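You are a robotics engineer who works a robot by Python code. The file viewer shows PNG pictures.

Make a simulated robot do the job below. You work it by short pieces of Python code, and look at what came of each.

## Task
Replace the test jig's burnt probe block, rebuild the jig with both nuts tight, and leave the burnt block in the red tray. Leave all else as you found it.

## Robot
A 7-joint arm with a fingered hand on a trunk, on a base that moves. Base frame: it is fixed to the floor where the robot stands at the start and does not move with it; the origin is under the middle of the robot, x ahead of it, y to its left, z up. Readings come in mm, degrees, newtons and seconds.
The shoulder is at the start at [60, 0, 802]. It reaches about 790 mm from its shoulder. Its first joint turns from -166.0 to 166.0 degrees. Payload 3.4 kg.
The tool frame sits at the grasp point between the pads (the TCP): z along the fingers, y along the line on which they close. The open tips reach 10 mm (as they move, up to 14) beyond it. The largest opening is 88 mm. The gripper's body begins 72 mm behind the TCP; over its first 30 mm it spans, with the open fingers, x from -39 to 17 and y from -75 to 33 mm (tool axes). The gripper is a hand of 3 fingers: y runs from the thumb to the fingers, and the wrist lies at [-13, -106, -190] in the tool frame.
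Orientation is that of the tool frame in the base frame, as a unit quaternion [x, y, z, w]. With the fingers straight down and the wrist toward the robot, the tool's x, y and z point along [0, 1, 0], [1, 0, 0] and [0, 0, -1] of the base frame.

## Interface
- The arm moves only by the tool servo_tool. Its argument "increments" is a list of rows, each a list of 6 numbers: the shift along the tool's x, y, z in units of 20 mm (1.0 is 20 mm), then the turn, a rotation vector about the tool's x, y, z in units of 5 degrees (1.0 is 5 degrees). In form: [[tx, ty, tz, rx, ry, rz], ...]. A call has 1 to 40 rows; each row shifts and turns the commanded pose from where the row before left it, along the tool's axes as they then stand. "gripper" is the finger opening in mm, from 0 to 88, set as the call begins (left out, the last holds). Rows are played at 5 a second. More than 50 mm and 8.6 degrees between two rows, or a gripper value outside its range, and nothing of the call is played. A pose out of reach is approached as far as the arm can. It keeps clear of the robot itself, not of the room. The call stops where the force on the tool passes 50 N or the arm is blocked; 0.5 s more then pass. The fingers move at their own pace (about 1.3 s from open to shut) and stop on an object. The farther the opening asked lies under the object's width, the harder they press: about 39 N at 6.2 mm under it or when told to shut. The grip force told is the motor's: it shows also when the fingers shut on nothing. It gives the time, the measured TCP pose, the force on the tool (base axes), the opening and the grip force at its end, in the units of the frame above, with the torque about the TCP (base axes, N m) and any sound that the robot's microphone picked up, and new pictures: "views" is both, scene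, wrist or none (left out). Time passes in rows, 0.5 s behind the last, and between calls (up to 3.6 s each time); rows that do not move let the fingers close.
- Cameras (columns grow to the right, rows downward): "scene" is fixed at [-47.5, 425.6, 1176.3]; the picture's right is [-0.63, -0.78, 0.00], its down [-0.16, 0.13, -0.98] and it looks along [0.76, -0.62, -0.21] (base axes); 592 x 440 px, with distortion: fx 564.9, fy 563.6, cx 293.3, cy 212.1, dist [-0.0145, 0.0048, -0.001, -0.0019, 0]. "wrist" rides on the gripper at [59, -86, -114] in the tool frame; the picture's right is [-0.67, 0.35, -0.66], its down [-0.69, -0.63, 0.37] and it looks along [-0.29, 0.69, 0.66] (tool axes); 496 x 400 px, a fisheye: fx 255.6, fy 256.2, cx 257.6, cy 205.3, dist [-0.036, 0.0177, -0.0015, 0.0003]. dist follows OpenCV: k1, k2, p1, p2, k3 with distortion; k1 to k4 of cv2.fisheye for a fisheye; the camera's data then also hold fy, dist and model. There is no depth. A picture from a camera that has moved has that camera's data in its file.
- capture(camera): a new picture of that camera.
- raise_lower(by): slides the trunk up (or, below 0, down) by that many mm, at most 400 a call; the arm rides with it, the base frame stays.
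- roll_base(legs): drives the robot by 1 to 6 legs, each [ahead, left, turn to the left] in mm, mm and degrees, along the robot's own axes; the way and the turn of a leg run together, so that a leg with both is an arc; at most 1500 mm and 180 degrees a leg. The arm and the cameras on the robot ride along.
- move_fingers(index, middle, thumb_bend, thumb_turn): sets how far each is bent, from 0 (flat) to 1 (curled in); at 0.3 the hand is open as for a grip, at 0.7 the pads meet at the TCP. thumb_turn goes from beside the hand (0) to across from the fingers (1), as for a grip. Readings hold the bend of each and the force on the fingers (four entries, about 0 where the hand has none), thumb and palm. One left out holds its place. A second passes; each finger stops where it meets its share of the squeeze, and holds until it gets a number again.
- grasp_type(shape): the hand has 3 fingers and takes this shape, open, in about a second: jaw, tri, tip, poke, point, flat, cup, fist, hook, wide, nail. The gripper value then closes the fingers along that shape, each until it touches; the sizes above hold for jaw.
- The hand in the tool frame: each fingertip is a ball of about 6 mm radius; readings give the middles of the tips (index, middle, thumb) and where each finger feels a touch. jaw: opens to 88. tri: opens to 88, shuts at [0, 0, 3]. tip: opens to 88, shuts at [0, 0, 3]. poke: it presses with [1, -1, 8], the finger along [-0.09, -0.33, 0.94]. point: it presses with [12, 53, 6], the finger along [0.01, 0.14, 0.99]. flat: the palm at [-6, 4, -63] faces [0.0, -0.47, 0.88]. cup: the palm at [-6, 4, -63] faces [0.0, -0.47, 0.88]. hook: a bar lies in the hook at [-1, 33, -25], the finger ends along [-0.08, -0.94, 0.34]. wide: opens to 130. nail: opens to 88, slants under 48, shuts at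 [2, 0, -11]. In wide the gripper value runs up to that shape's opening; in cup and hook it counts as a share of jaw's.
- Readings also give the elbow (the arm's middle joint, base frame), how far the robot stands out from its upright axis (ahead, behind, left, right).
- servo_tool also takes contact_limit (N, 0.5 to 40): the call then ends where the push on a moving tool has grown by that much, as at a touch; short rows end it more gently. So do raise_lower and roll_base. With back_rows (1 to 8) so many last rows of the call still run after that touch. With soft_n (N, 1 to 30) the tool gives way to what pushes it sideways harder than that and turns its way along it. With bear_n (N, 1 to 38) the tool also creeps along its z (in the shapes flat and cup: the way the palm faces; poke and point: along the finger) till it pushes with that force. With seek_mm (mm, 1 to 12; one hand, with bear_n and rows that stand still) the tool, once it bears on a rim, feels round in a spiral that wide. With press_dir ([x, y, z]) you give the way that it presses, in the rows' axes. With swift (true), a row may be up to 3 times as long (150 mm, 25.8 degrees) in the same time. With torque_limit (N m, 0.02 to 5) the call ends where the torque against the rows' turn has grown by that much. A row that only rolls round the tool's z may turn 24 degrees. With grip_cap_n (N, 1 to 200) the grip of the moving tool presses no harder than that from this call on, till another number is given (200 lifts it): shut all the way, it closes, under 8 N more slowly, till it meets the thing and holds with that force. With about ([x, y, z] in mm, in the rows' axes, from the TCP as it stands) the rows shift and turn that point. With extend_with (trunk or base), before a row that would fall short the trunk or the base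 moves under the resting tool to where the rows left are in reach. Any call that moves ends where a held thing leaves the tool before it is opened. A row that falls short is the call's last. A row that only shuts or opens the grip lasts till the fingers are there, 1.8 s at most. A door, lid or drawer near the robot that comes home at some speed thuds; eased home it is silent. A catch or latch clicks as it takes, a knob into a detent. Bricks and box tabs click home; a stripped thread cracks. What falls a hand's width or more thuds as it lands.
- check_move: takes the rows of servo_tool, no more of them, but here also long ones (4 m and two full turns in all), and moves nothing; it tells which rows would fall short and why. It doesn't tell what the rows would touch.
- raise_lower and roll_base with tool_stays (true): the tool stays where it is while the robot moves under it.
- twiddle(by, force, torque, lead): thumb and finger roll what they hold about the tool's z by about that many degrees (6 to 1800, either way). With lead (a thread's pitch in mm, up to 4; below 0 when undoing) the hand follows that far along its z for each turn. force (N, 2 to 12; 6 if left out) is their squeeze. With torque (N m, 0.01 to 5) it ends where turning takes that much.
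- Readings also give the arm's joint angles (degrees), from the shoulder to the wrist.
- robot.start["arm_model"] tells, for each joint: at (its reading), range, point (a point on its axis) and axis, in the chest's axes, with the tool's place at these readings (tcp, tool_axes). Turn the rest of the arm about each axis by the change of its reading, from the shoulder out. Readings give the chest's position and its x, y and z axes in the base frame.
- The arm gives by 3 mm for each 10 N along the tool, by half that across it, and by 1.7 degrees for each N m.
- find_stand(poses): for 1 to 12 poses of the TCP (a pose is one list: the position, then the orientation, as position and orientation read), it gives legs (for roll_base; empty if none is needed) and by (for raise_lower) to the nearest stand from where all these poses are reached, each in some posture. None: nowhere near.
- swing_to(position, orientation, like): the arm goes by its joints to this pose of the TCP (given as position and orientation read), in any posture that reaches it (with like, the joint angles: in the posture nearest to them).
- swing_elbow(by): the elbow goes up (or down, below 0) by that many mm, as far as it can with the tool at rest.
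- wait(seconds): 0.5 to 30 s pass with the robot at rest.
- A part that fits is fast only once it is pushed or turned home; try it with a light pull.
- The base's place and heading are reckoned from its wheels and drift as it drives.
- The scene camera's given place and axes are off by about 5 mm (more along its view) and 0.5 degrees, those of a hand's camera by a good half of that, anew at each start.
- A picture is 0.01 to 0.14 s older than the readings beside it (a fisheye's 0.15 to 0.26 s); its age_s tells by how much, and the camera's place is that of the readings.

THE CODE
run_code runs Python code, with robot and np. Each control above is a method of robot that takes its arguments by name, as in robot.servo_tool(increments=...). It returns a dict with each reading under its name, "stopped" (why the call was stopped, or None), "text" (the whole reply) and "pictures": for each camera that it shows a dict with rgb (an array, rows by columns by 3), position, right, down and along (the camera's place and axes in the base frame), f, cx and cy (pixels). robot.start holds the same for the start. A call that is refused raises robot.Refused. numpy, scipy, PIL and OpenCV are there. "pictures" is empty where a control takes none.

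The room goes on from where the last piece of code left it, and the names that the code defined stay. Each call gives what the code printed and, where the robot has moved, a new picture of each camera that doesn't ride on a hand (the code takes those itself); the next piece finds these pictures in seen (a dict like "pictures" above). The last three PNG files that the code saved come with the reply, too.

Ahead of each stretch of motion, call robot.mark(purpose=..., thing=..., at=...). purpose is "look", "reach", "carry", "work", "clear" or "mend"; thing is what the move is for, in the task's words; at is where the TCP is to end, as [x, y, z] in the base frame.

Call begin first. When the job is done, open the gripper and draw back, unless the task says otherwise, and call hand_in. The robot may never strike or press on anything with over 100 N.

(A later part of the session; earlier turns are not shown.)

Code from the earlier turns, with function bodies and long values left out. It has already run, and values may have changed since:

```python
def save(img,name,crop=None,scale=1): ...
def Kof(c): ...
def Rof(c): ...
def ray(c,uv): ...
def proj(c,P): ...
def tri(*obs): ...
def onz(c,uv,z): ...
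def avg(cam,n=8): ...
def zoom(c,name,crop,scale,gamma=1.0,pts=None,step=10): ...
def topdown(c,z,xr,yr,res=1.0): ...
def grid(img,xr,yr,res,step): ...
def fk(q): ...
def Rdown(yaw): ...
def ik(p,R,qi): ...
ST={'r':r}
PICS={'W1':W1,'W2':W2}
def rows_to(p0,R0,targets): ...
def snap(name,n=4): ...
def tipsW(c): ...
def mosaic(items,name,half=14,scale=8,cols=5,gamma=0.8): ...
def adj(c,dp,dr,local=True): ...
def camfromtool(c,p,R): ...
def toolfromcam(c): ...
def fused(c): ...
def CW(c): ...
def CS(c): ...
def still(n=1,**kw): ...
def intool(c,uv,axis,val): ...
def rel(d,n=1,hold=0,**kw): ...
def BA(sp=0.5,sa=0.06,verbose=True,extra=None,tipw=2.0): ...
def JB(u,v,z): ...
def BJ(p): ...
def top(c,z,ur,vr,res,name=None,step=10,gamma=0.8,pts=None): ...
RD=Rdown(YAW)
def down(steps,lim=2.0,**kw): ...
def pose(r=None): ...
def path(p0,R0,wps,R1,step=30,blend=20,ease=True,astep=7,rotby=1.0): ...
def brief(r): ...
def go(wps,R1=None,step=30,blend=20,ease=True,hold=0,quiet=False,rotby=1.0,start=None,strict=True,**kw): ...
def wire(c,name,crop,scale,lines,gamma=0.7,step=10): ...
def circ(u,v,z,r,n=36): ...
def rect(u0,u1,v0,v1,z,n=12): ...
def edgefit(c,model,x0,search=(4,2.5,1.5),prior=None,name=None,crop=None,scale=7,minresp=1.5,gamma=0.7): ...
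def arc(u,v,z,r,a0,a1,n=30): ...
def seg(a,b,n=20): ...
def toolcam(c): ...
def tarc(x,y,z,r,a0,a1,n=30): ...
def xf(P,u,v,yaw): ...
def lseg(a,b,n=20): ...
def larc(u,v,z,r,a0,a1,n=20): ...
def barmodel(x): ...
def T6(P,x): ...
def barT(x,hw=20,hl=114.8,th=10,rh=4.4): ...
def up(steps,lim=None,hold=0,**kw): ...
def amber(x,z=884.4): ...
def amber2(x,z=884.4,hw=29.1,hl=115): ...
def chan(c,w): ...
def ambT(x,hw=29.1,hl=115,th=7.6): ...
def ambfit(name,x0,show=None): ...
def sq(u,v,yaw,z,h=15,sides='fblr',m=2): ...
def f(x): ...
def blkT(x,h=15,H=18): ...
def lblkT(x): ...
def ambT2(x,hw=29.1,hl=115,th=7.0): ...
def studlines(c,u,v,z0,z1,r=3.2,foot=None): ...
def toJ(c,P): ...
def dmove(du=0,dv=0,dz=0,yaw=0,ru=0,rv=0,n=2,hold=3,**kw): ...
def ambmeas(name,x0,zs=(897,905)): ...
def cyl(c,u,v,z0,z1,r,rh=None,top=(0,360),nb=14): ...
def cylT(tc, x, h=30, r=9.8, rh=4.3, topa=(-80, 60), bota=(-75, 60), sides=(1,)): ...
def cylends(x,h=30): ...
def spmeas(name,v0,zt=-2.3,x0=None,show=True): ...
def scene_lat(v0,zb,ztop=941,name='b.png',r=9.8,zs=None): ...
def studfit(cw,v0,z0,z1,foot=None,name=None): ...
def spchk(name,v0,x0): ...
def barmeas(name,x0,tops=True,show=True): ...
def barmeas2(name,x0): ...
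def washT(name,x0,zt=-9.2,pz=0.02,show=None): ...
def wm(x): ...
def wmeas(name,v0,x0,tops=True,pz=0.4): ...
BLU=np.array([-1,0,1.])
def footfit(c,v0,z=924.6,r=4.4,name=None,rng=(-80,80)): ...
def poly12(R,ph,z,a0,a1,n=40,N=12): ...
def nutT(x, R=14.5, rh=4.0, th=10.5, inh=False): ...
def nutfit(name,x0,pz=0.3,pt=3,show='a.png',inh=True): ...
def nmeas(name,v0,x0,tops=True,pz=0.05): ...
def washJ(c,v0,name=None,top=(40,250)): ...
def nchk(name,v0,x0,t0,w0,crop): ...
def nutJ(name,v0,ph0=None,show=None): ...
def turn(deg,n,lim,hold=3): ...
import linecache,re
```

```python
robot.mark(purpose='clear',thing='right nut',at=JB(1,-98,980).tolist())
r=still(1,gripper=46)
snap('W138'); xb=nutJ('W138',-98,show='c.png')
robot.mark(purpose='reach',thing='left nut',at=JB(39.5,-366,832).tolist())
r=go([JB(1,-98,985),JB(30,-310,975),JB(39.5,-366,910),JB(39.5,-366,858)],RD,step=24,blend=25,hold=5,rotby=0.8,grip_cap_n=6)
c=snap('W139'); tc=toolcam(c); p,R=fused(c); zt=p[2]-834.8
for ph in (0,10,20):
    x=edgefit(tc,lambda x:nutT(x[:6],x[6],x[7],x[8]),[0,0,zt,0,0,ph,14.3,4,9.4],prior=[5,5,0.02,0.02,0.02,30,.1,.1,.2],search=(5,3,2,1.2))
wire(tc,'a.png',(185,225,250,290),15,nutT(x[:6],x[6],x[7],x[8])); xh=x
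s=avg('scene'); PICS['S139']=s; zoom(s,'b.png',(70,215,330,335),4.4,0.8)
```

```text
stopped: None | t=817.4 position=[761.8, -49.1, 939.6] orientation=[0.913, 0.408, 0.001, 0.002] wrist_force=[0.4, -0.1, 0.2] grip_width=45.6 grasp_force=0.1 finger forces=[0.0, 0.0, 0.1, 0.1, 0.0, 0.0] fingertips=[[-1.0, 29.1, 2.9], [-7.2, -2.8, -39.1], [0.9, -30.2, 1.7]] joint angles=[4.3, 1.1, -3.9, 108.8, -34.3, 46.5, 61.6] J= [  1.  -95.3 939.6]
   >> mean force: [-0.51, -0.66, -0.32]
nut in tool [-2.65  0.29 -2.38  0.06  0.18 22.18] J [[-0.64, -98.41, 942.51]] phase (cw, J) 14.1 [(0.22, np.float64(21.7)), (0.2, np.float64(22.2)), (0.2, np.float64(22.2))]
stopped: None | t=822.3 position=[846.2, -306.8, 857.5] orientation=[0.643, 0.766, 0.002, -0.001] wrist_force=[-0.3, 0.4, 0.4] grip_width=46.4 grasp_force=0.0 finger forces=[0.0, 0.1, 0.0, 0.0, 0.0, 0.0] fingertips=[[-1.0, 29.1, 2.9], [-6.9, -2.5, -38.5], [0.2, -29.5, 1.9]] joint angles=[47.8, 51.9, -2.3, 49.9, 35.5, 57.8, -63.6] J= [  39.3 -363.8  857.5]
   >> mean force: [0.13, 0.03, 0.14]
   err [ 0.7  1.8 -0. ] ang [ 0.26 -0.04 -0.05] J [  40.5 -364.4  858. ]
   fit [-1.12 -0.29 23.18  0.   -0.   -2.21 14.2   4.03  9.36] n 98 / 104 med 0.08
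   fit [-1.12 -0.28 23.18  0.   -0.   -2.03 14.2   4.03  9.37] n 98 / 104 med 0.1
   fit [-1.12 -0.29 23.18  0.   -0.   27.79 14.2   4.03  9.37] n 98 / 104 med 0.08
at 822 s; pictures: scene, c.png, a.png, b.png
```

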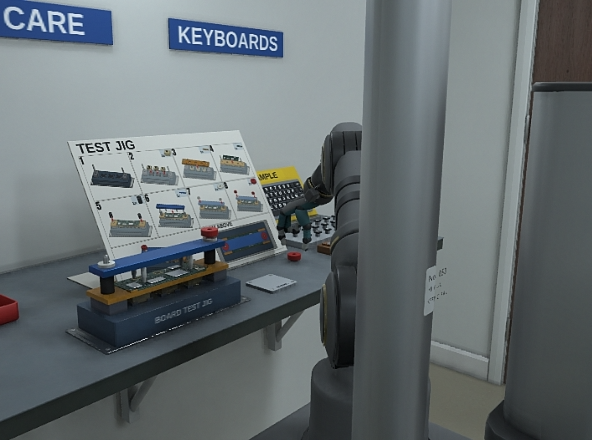

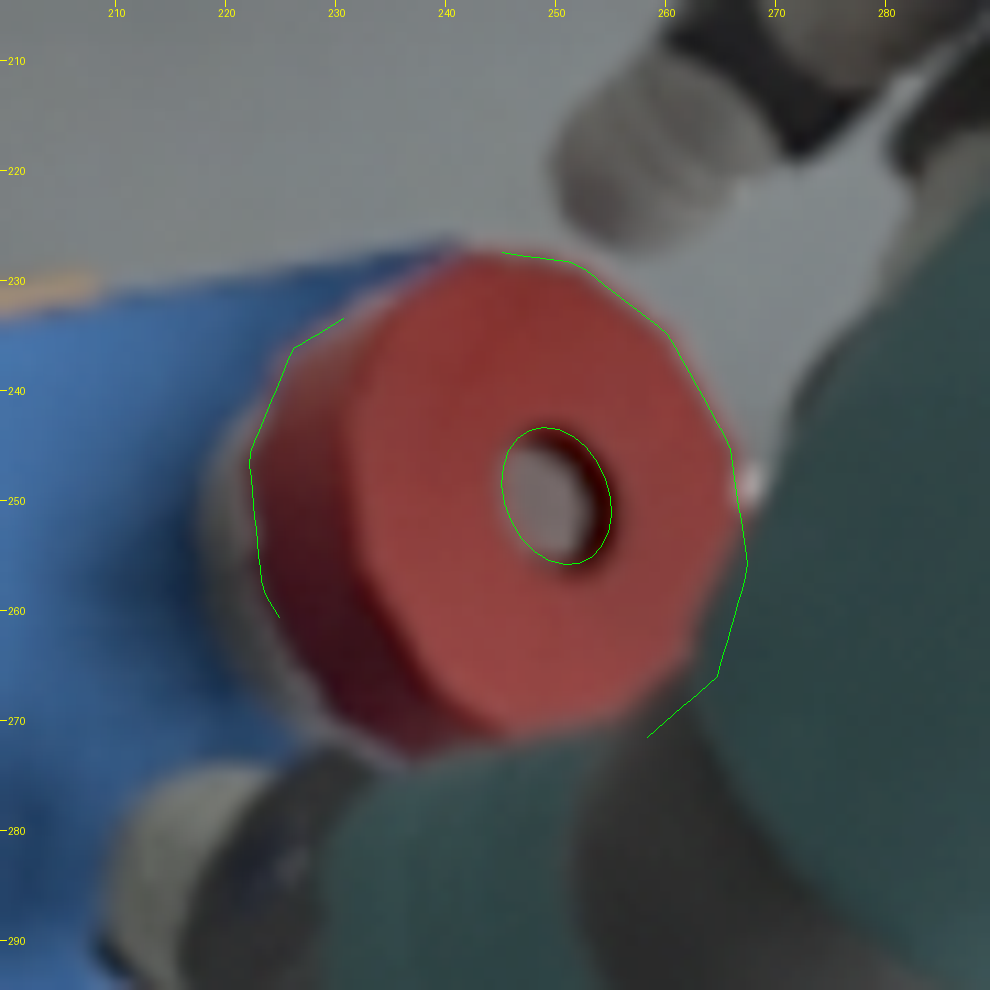

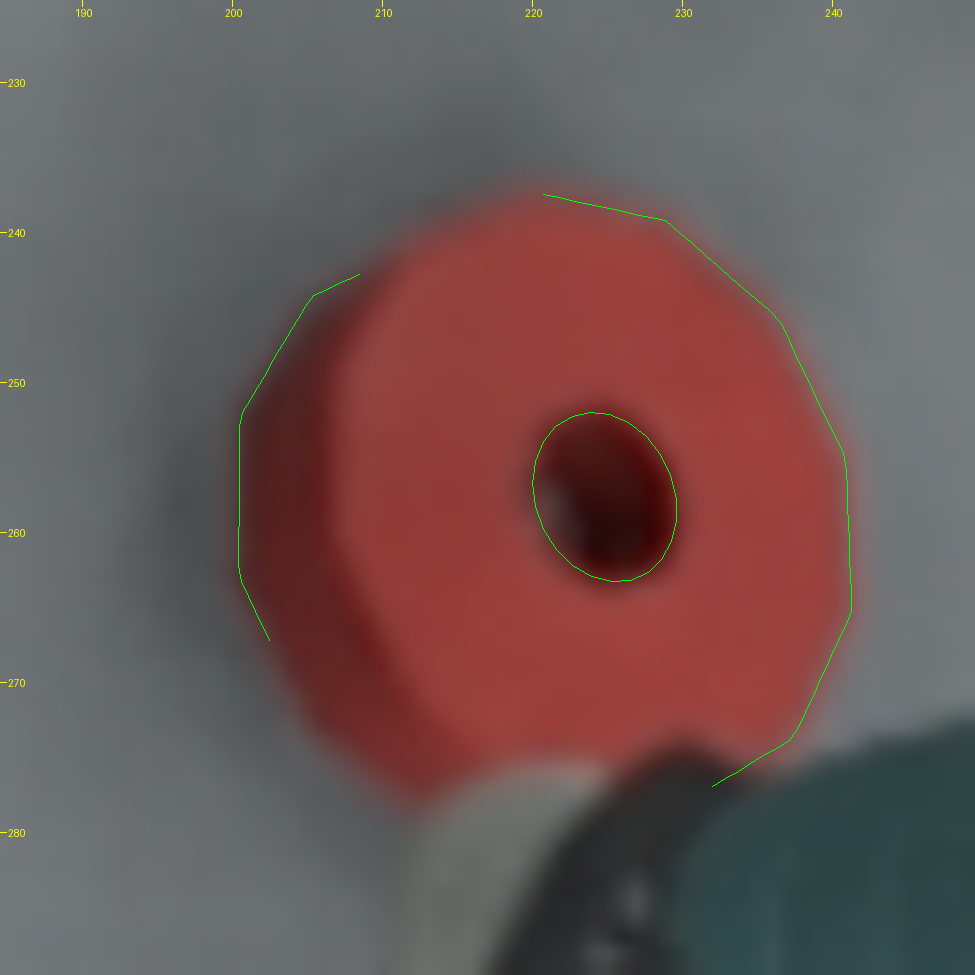

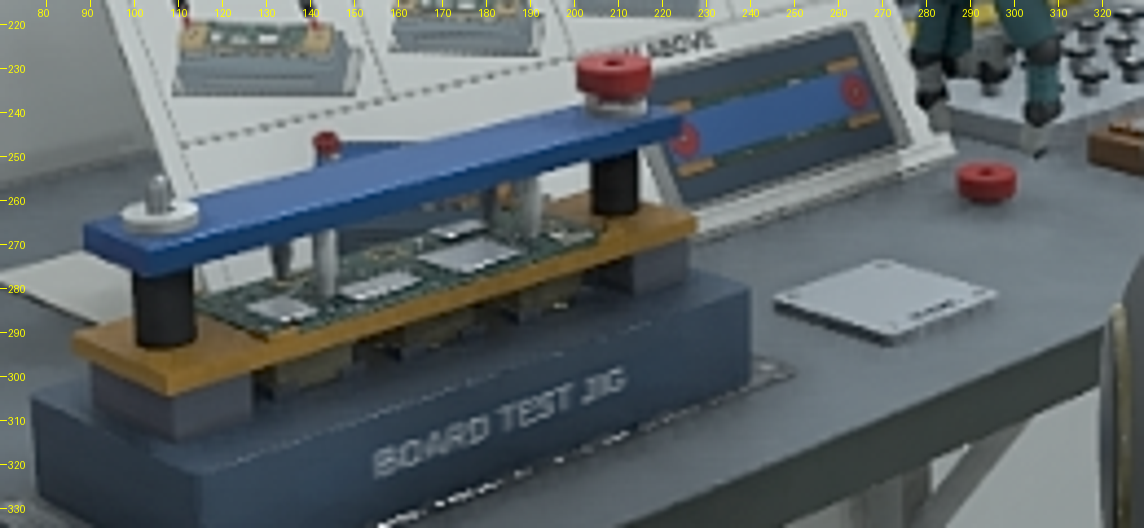

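```python
rows=[[-0.3/20,0.1/20,5/20,0,0,-0.7/5],[-0.4/20,0.1/20,8/20,0,0,-0.8/5],[0,0,7/20,0,0,-0.6/5],[0,0,4/20,0,0,0],[0,0,1.8/20,0,0,0]]+[[0.]*6]*3
r=robot.servo_tool(increments=rows); ST['r']=r; brief(r)
c=snap('W140'); zt=fused(c)[0][2]-834.8
xn=nutfit('W140',[0,-0.7,zt,0,0,0],pt=0.05)
```

```text
stopped: None | t=824.4 position=[848.1, -308.9, 832.5] orientation=[0.628, 0.778, 0.003, -0.002] wrist_force=[0.5, 0.8, 0.2] grip_width=46.4 grasp_force=0.0 finger forces=[0.0, 0.0, 0.0, 0.0, 0.0, 0.1] fingertips=[[-1.0, 29.1, 2.9], [-6.9, -2.5, -38.5], [0.2, -29.5, 1.9]] joint angles=[48.7, 55.3, -1.1, 48.7, 35.9, 57.1, -67.1] J= [  40.8 -366.2  832.5]
   >> mean force: [-0.18, -0.04, 0.08]
   fit [ 0.8  -0.78 -0.92  0.01  0.01 -1.46] n 80 / 82 med 0.17
at 824 s; pictures: scene, a.png
```

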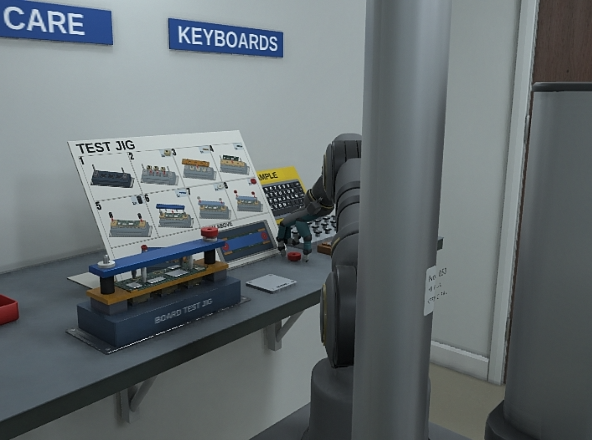

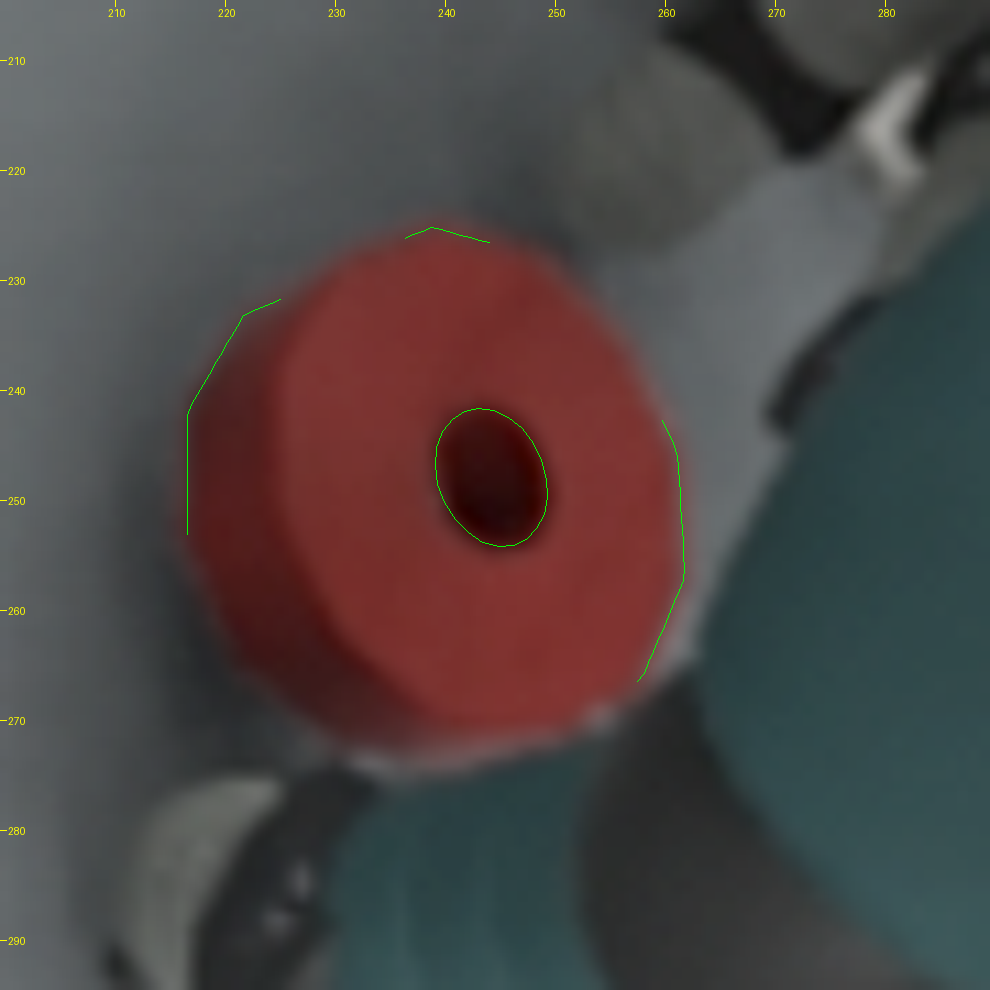

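```python
r=rel([0.8,-0.3,1.2],1,hold=1)
r=still(4,gripper=0,grip_cap_n=6)
snap('W141'); xn=nutfit('W141',[0.2,-0.9,-2.6,0,0,0],pz=0.6,show=None)
robot.mark(purpose='carry',thing='left nut',at=JB(0,98,945).tolist())
r=up([3,6,9],hold=2)
snap('W142'); xn142=nutfit('W142',xn,pt=6,show='c.png')
assert 19<r['grip_width']<25 and abs(xn142[3])<6 and abs(xn142[4])<6
r=go([JB(38,-358,905),JB(25,-260,995),JB(1.0,97.8,995),JB(1.0,97.8,975)],RD,step=26,blend=35,hold=5)
xn143,E,t143=nmeas('W143',98,xn142)
s=avg('scene'); cs=CS(s)
wire(cs,'b.png',(80,220,130,270),18,[arc(0,98,E[0,2],14.5,0,360),arc(0,98,E[0,2],4,0,360),arc(0,98,943,3,0,360),arc(0,98,929.6,11.9,0,360)])
```

```text
stopped: None | t=825.0 position=[846.3, -307.9, 831.1] orientation=[0.628, 0.778, 0.003, -0.002] wrist_force=[-0.2, 0.3, -0.6] grip_width=46.4 grasp_force=0.1 finger forces=[0.0, 0.0, 0.0, 0.0, 0.1, 0.0] fingertips=[[-1.0, 29.1, 2.9], [-6.9, -2.5, -38.5], [0.2, -29.5, 1.9]] joint angles=[48.7, 55.0, -1.0, 49.4, 36.0, 56.7, -67.5] J= [  39.2 -364.9  831.1]
stopped: None | t=826.9 position=[846.4, -308.0, 831.0] orientation=[0.628, 0.778, 0.003, -0.002] wrist_force=[0.4, 0.0, 0.0] grip_width=24.9 grasp_force=6.1 finger forces=[5.3, 0.1, 0.1, 0.0, 5.3, 0.0] fingertips=[[0.8, 15.8, 3.6], [-7.2, -2.3, -44.9], [0.2, -20.3, 2.5]] joint angles=[48.7, 55.0, -1.0, 49.4, 36.0, 56.7, -67.5] J= [  39.3 -365.   831. ]
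   >> mean force: [-0.01, 0.09, -0.16]
   >> touch: [[-0.2, 13.2, 3.2], -, [-0.3, -15.1, 1.5]]
   fit [ 0.12 -0.94 -3.1   1.38  0.82 -3.24] n 74 / 82 med 0.13
stopped: None | t=828.0 position=[846.4, -306.9, 850.0] orientation=[0.628, 0.778, 0.003, -0.002] wrist_force=[0.2, 0.0, -0.1] grip_width=24.5 grasp_force=5.8 finger forces=[4.9, 0.1, 0.0, 0.1, 5.0, 0.0] fingertips=[[0.8, 15.8, 3.6], [-7.4, -1.3, -49.0], [0.2, -20.3, 2.5]] joint angles=[48.7, 53.4, -1.3, 48.7, 35.5, 58.6, -66.1] J= [  39.4 -363.9  850. ]
   >> mean force: [-0.4, -0.17, -0.26]
   >> touch: [[0.3, 12.1, 2.5], -, [0.2, -15.8, 2.2]]
   fit [ 0.31 -1.44 -3.06  0.78 -0.38 -2.63] n 74 / 82 med 0.09
stopped: None | t=834.6 position=[727.5, 143.6, 972.2] orientation=[0.642, 0.767, -0.002, 0.0] wrist_force=[0.1, -0.6, -1.0] grip_width=24.5 grasp_force=5.6 finger forces=[4.8, 0.0, 0.0, 0.1, 4.7, 0.0] fingertips=[[0.8, 15.8, 3.6], [-7.4, -1.3, -49.0], [0.2, -20.3, 2.5]] joint angles=[14.2, -7.4, 23.1, 111.1, -3.7, 39.4, 10.6] J= [  0.8 100.4 972.2]
   >> mean force: [-0.01, -0.15, -0.3]
   >> touch: [[-0.3, 12.3, 3.3], -, [-0.3, -14.9, 2.0]]
   err [-0.1  2.  -3.1] ang [-0.19  0.14  0.13] J [  1.2  99.8 971.9]
   fit [ 0.34 -1.42 -3.06 -0.83  0.28 -2.9 ] n 73 / 82 med 0.11
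nut [[-0.17, 100.12, 974.97], [0.0, 100.15, 959.97]] TCP [  1.2  99.8 971.9]
   fit [-0.98 99.55  2.72] n 28 / 30 med 0.2
nut bottom-stud [0.98 0.6 ] gap 17.0
at 835 s; pictures: scene, c.png, a.png, b.png
```

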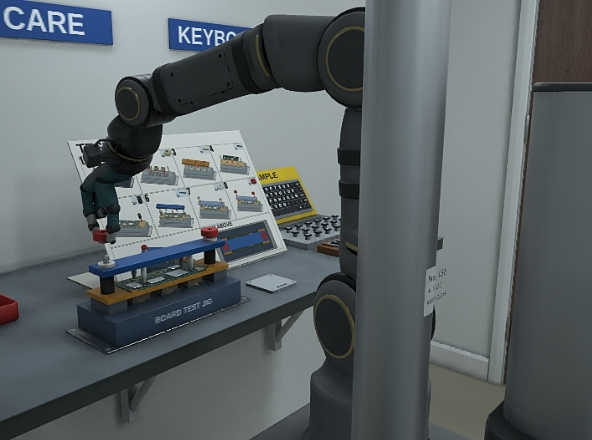

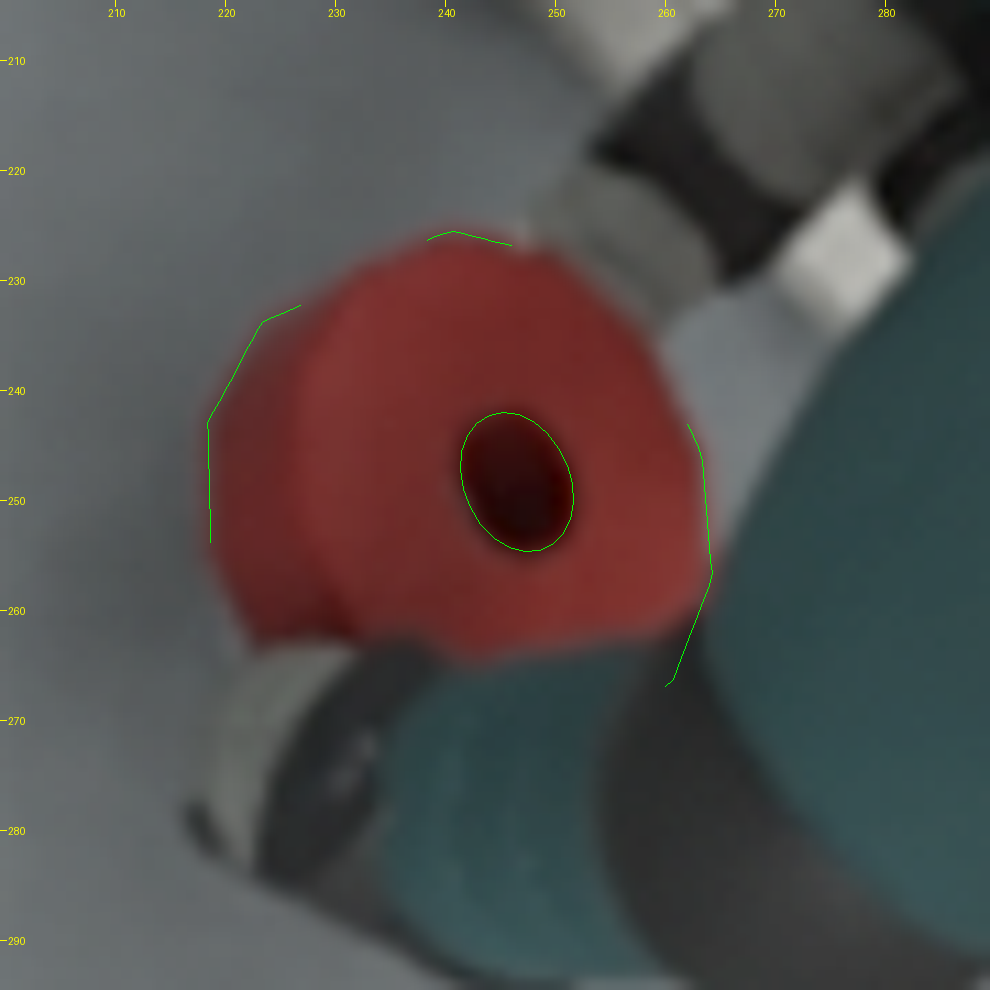

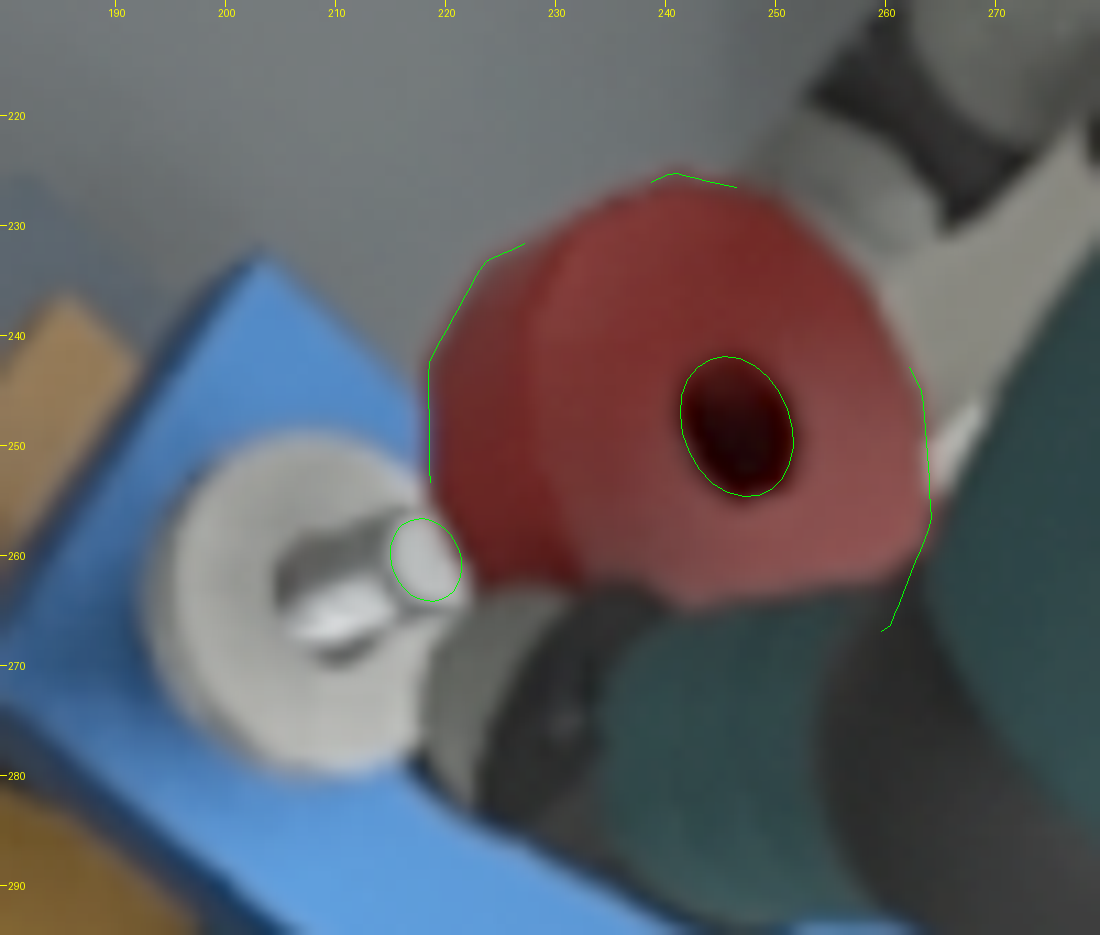

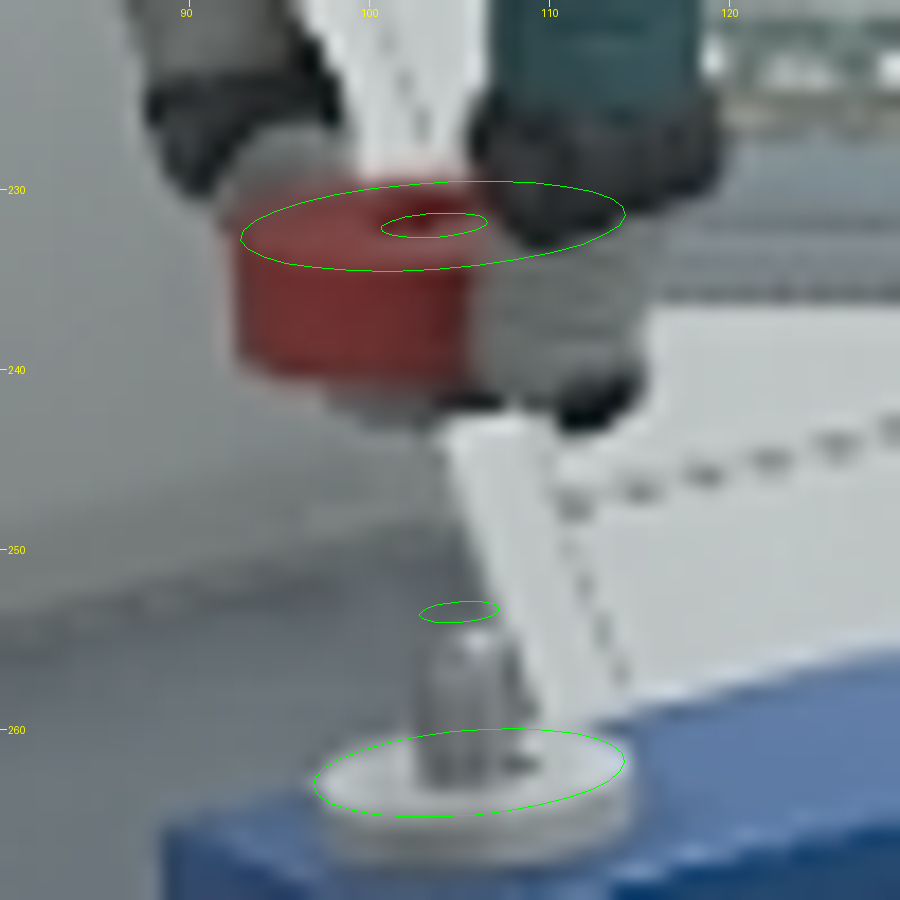

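```python
c=PICS['W143']; cw=CW(c)
w143=edgefit(chan(cw,BLU),lambda x:[arc(x[0],x[1],924.6,11.9,105,190,24),arc(x[0],x[1],929.6,11.9,52,65,4)],[-0.5,99.3],search=(3,2,1.5,1))
t143=edgefit(cw,lambda x:[arc(x[0],x[1],943,3.0,60,230,20)]+studlines(cw,x[0],x[1],932,939,3.7),t143[:2],search=(1.2,1))
dmove(-0.3,-0.5,-14.5,n=4,hold=3)
xn144=nchk('W144',98,xn143,t143,w143,(85,232,125,272))
```

```text
fit [-0.54 99.1 ] n 28 / 28 med 0.2
   fit [-0.54 99.47] n 47 / 48 med 0.12
stopped: None | t=836.1 position=[727.3, 142.7, 957.6] orientation=[0.642, 0.767, -0.002, 0.0] wrist_force=[-0.1, -0.3, 0.1] grip_width=22.8 grasp_force=5.7 finger forces=[5.1, 0.0, 0.0, 0.1, 5.0, 0.0] fingertips=[[0.0, 17.6, 4.3], [-7.4, -1.3, -49.0], [1.2, -18.9, 2.0]] joint angles=[14.1, -6.8, 23.4, 113.2, -4.6, 36.8, 11.6] J= [  0.5  99.6 957.6]
   >> mean force: [-0.16, -0.04, -0.43]
   >> touch: [[-0.3, 13.1, 4.4], -, [0.2, -14.9, 2.2]]
   fit [ 0.42 -0.57 -3.07  1.54  0.68 -2.74] n 74 / 82 med 0.11
nut [[0.61, 99.74, 961.3], [0.15, 99.88, 946.3]] TCP [  1.2  99.3 958.2]
   fit [-0.65 97.89] n 28 / 28 med 0.1
stud [-0.64043846 98.257841  ] nut bottom-stud [0.79 1.62]
at 836 s; pictures: scene, a.png, b.png
```

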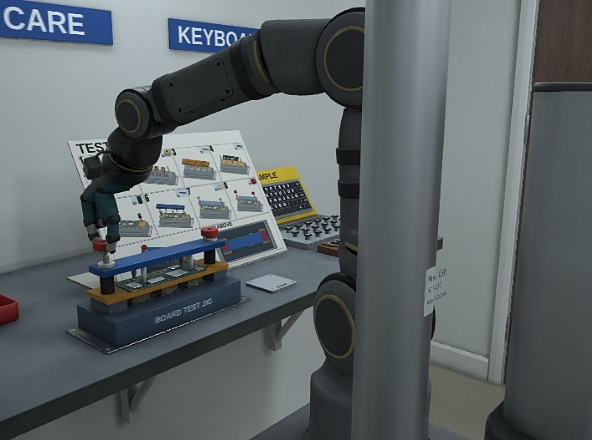

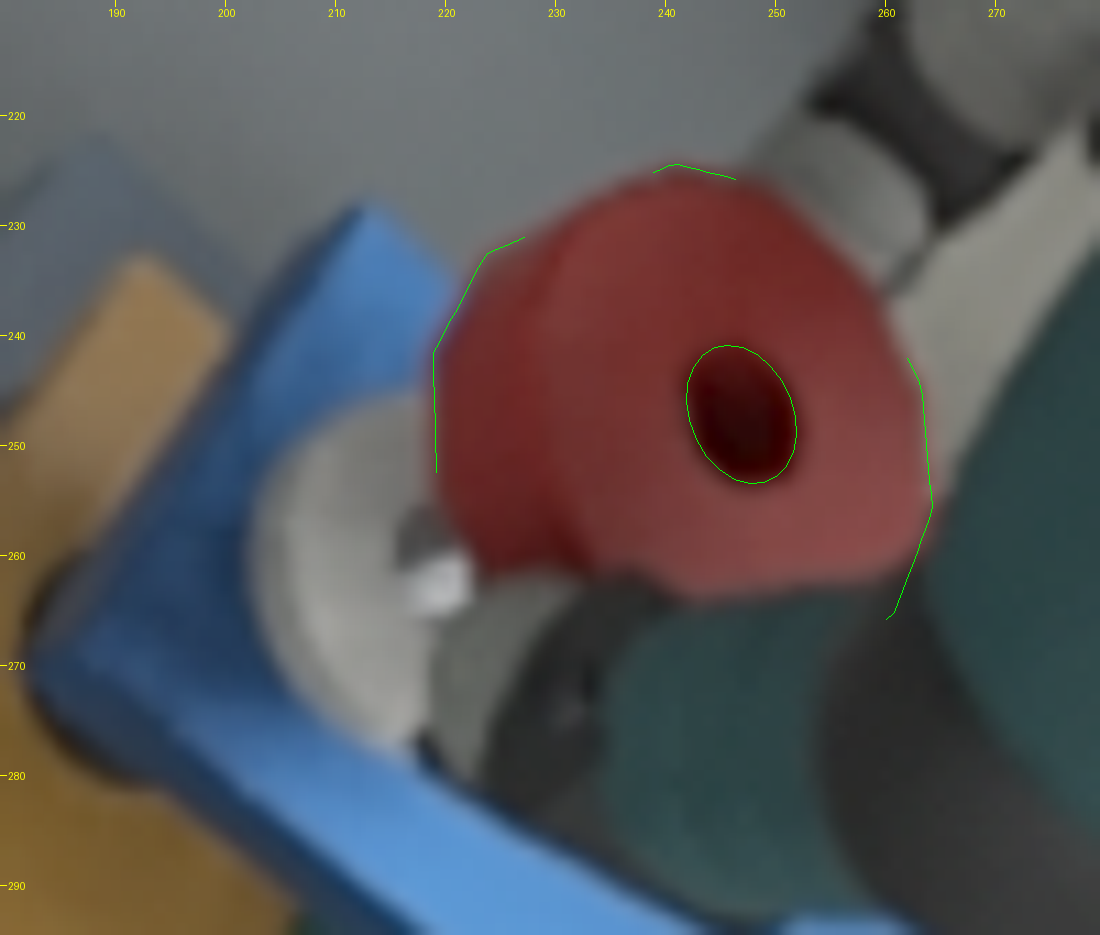

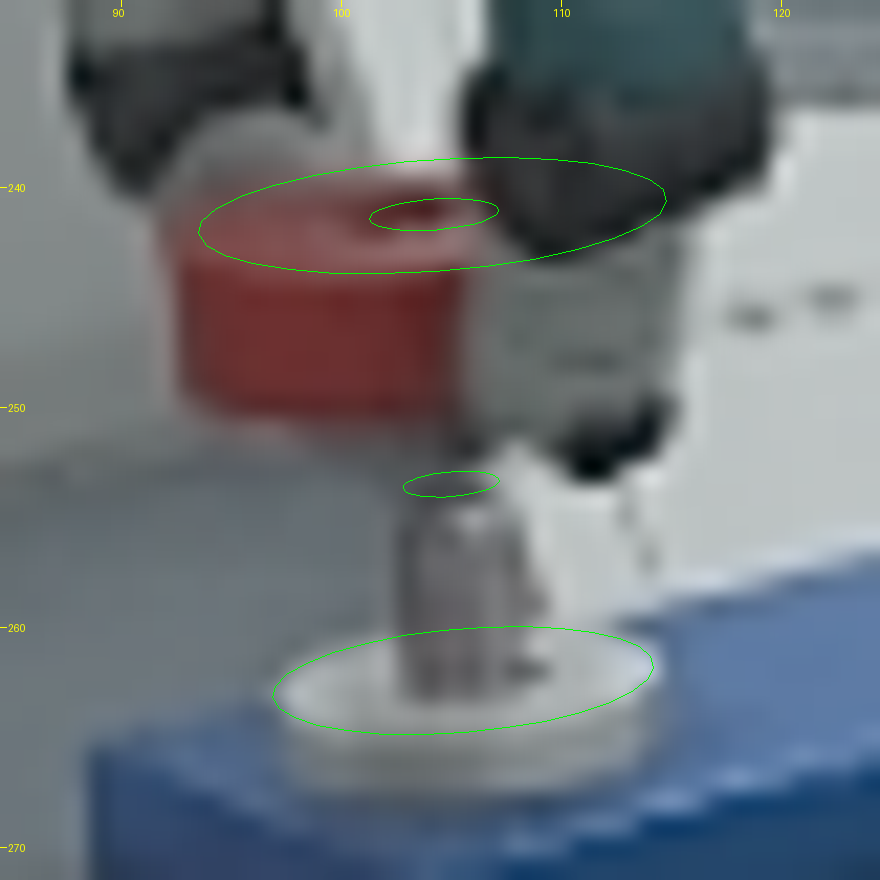

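```python
dmove(-0.6,-1.5,-1.0,n=1,hold=3)
xn145=nchk('W145',98,xn144,t143,w143,(85,232,125,272))
```

```text
stopped: None | t=837.0 position=[727.8, 141.7, 958.1] orientation=[0.642, 0.767, -0.002, 0.0] wrist_force=[0.2, 0.8, -0.1] grip_width=22.8 grasp_force=6.2 finger forces=[5.1, 0.0, 0.0, 0.1, 5.0, 0.1] fingertips=[[0.0, 17.6, 4.3], [-7.4, -1.3, -49.0], [1.2, -18.9, 2.0]] joint angles=[14.2, -7.0, 23.1, 113.4, -4.2, 36.7, 11.0] J= [  0.8  98.5 958.1]
   >> mean force: [0.06, 0.14, -0.33]
   >> touch: [[0.2, 13.0, 3.8], -, [0.2, -14.5, 2.0]]
   fit [ 0.43 -0.59 -3.07  1.47  0.6  -2.63] n 75 / 82 med 0.1
nut [[0.84, 98.24, 961.52], [0.4, 98.35, 946.53]] TCP [  1.4  97.8 958.5]
   fit [ 0.46 98.4 ] n 28 / 28 med 0.15
stud [ 0.46603864 98.77145538] nut bottom-stud [-0.07 -0.42]
at 837 s; pictures: scene, a.png, b.png
```

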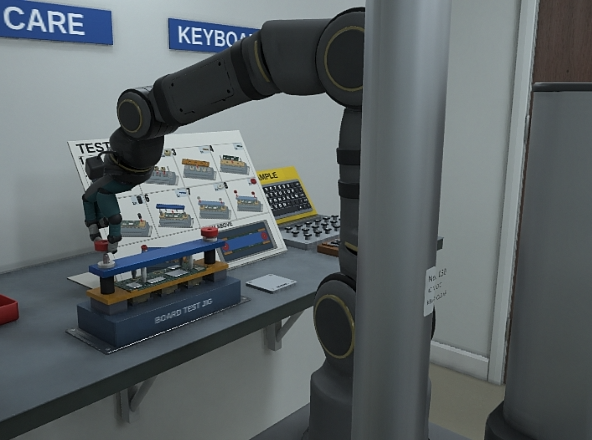

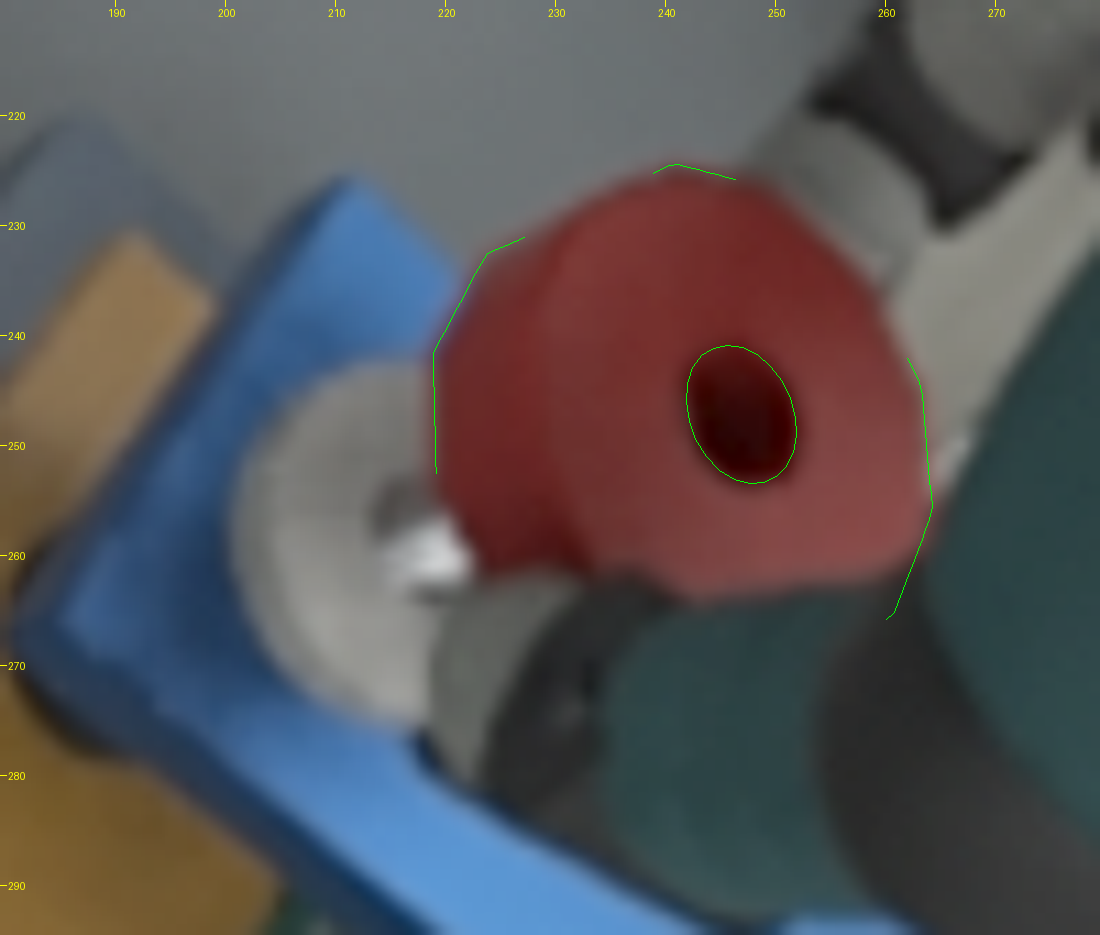

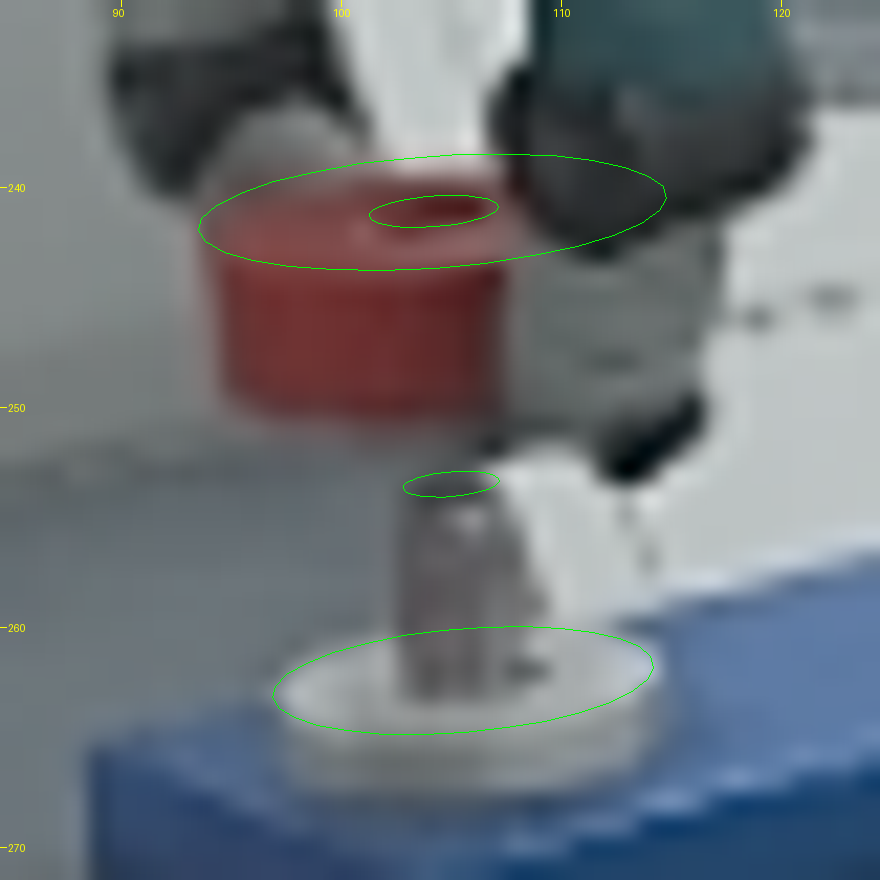

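```python
r=dmove(0.1,0.3,-13.5,n=13,hold=2,contact_limit=2.5)
r=robot.wait(seconds=0.5); ST['r']=r; brief(r); print(r.get('wrist_torque'))
xn146,E,_=nmeas('W146',98,xn145,tops=False,pz=0.4)
s=avg('scene'); cs=CS(s)
wire(cs,'b.png',(85,232,125,272),22,[arc(0,98,E[0,2],14.5,0,360),arc(0,98,929.6,11.9,0,360)])
```

```text
stopped: stopped in row 12: the force on the tool changed by as much as was asked; the commanded pose now lies on the row's line, as far along as the tool got | t=839.9 position=[727.5, 141.6, 947.2] orientation=[0.642, 0.767, -0.002, 0.0] wrist_force=[0.8, 2.5, -0.9] grip_width=22.3 grasp_force=5.8 finger forces=[5.8, 0.0, 0.0, 0.1, 4.9, 0.1] fingertips=[[-0.7, 15.5, 4.3], [-7.4, -1.3, -49.0], [1.1, -19.7, 2.6]] joint angles=[14.2, -6.6, 23.1, 115.1, -4.6, 34.7, 11.3] J= [  0.5  98.4 947.2]
   >> touch: [[0.1, 13.3, 4.2], -, [0.7, -15.7, 2.8]]
stopped: None | t=840.5 position=[727.5, 141.6, 947.2] orientation=[0.642, 0.767, -0.002, 0.0] wrist_force=[1.1, 1.5, -2.1] grip_width=22.3 grasp_force=6.1 finger forces=[5.7, 0.0, 0.0, 0.0, 4.8, 0.0] fingertips=[[-0.7, 15.5, 4.3], [-7.4, -1.3, -49.0], [1.1, -19.7, 2.6]] joint angles=[14.2, -6.6, 23.1, 115.1, -4.6, 34.7, 11.3] J= [  0.5  98.4 947.2]
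   >> mean force: [0.42, 2.5, -1.21]
   >> touch: [[-0.4, 12.5, 3.5], -, [0.8, -14.5, 3.0]]
[0.0, -0.05, -0.01]
   fit [ 1.32 -1.02 -2.74  1.01  1.21 -0.08] n 72 / 82 med 0.11
nut [[0.23, 99.09, 949.96], [-0.08, 99.35, 934.96]] TCP [  1.2  97.8 947.2]
at 840 s; pictures: scene, a.png, b.png
```

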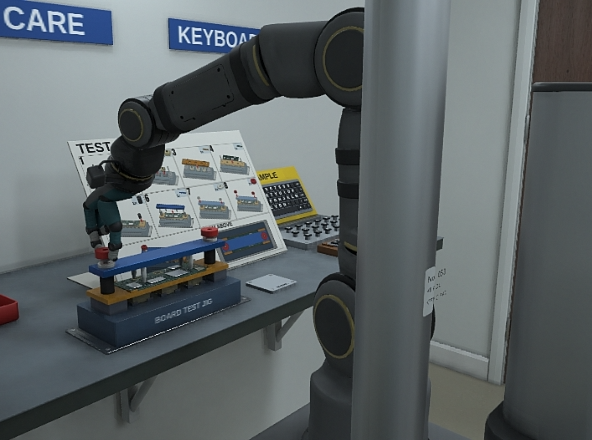

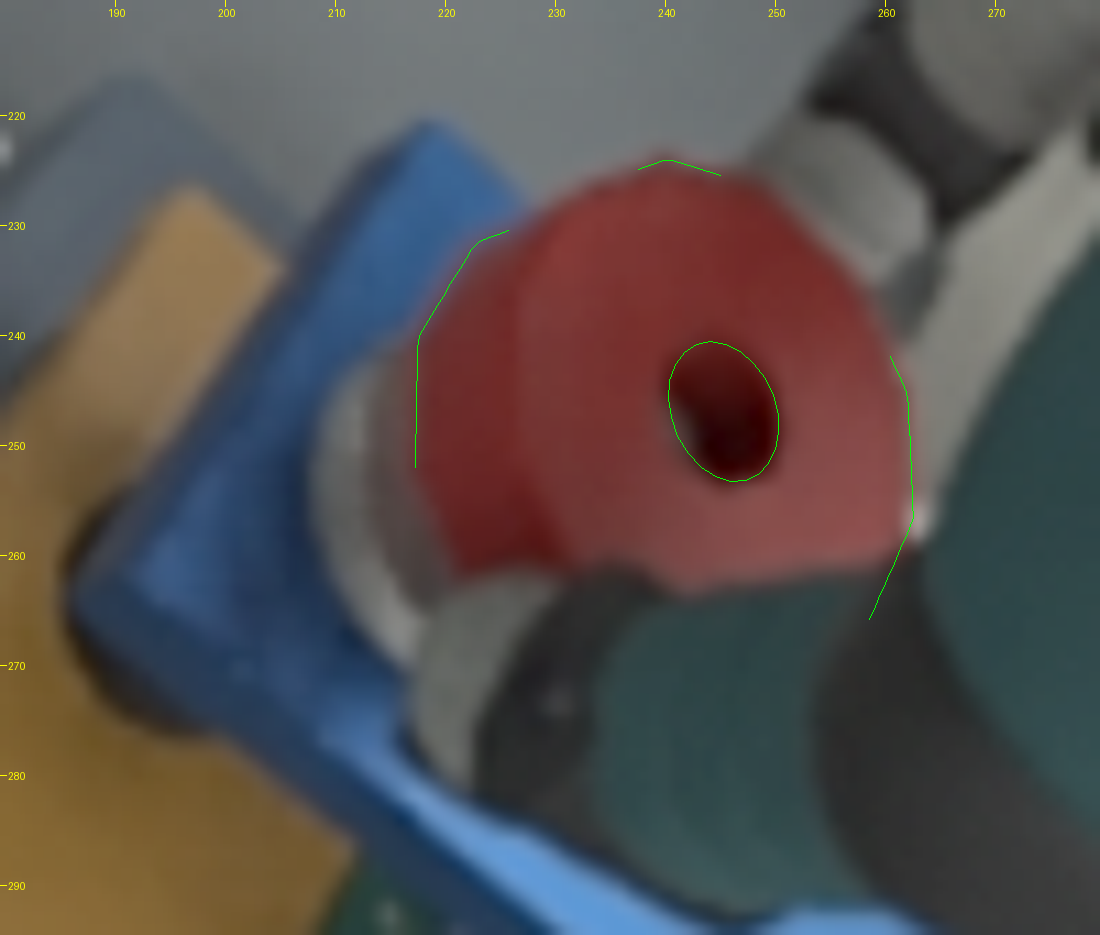

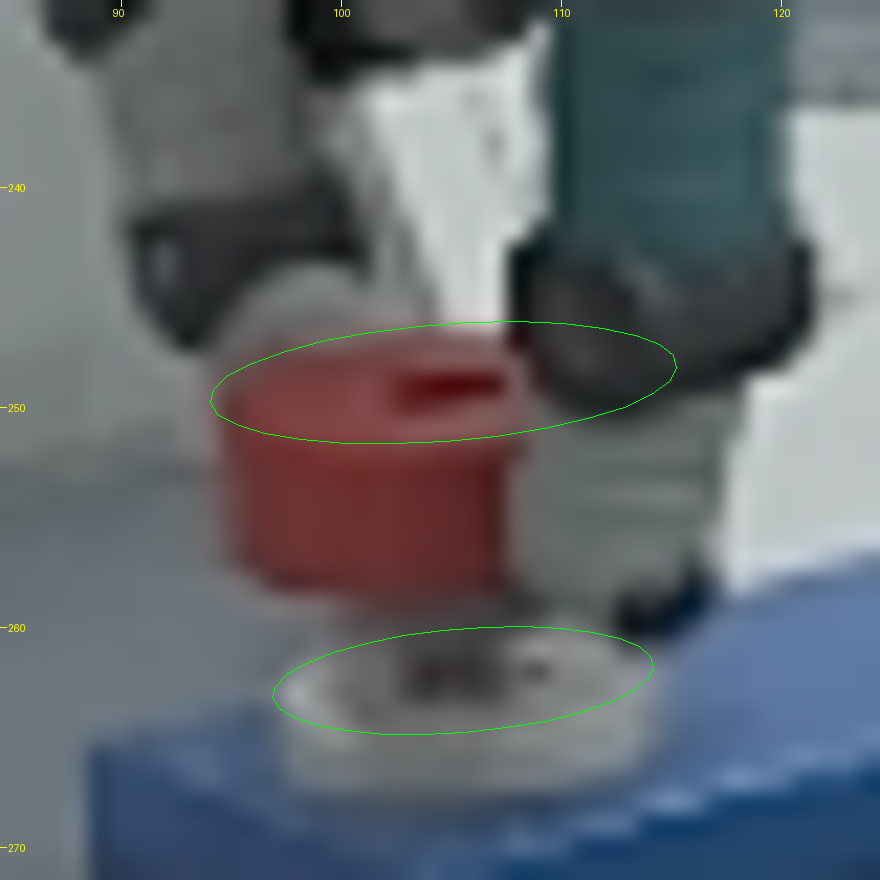

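```python
robot.mark(purpose='work',thing='left nut',at=JB(0.8,98,941).tolist())
r=rel([1.1,-0.2,1.0],1,hold=1)
r=robot.twiddle(by=1800,force=7,lead=1.45,torque=0.12); ST['r']=r; print(r['text'][r['text'].find('fingers rolled'):]); brief(r)
c=snap('W147'); xa=nutJ('W147',98,show='a.png')
s=avg('scene'); cs=CS(s)
wire(cs,'b.png',(85,232,125,272),22,[arc(0,98,944.7,14.5,0,360),arc(0,98,929.6,11.9,0,360)])
```

```text
stopped: None | t=840.9 position=[727.4, 142.1, 946.9] orientation=[0.642, 0.767, -0.003, 0.001] wrist_force=[1.4, 0.8, -0.8] grip_width=22.3 grasp_force=5.6 finger forces=[5.8, 0.0, 0.0, 0.1, 4.7, 0.1] fingertips=[[-0.3, 17.6, 4.1], [-7.4, -1.3, -49.0], [1.1, -19.7, 2.6]] joint angles=[14.2, -6.6, 23.2, 115.1, -4.8, 34.6, 11.7] J= [  0.4  98.9 946.9]
   >> touch: [[-0.7, 12.9, 3.6], -, [1.0, -15.3, 3.0]]
fingers rolled: 1171.0
strokes: 31
stopped: the twist at the wrist rose to the torque asked for
stopped: the twist at the wrist rose to the torque asked for | t=916.2 position=[727.1, 140.8, 940.0] orientation=[0.498, 0.867, -0.002, 0.002] wrist_force=[-0.9, -0.5, 0.2] grip_width=34.0 grasp_force=0.1 finger forces=[0.0, 0.1, 0.1, 0.0, 0.0, 0.0] fingertips=[[-0.2, 23.2, 4.4], [-7.6, -2.8, -39.5], [-0.8, -24.2, 1.9]] joint angles=[8.8, -4.4, 12.1, 114.6, 19.7, 35.5, -30.5] J= [ -0.1  97.7 940. ]
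   >> mean force: [0.04, 0.05, 0.04]
   >> fingers rolled: 1171.0
   >> strokes: 31
nut in tool [ 2.39 -1.58 -5.41 -0.02  2.89 -9.3 ] J [[-2.0, 98.7, 945.31]] phase (cw, J) 0.5 [(0.16, np.float64(20.7)), (0.19, np.float64(20.2)), (0.17, np.float64(20.2))]
at 916 s; pictures: scene, a.png, b.png
```

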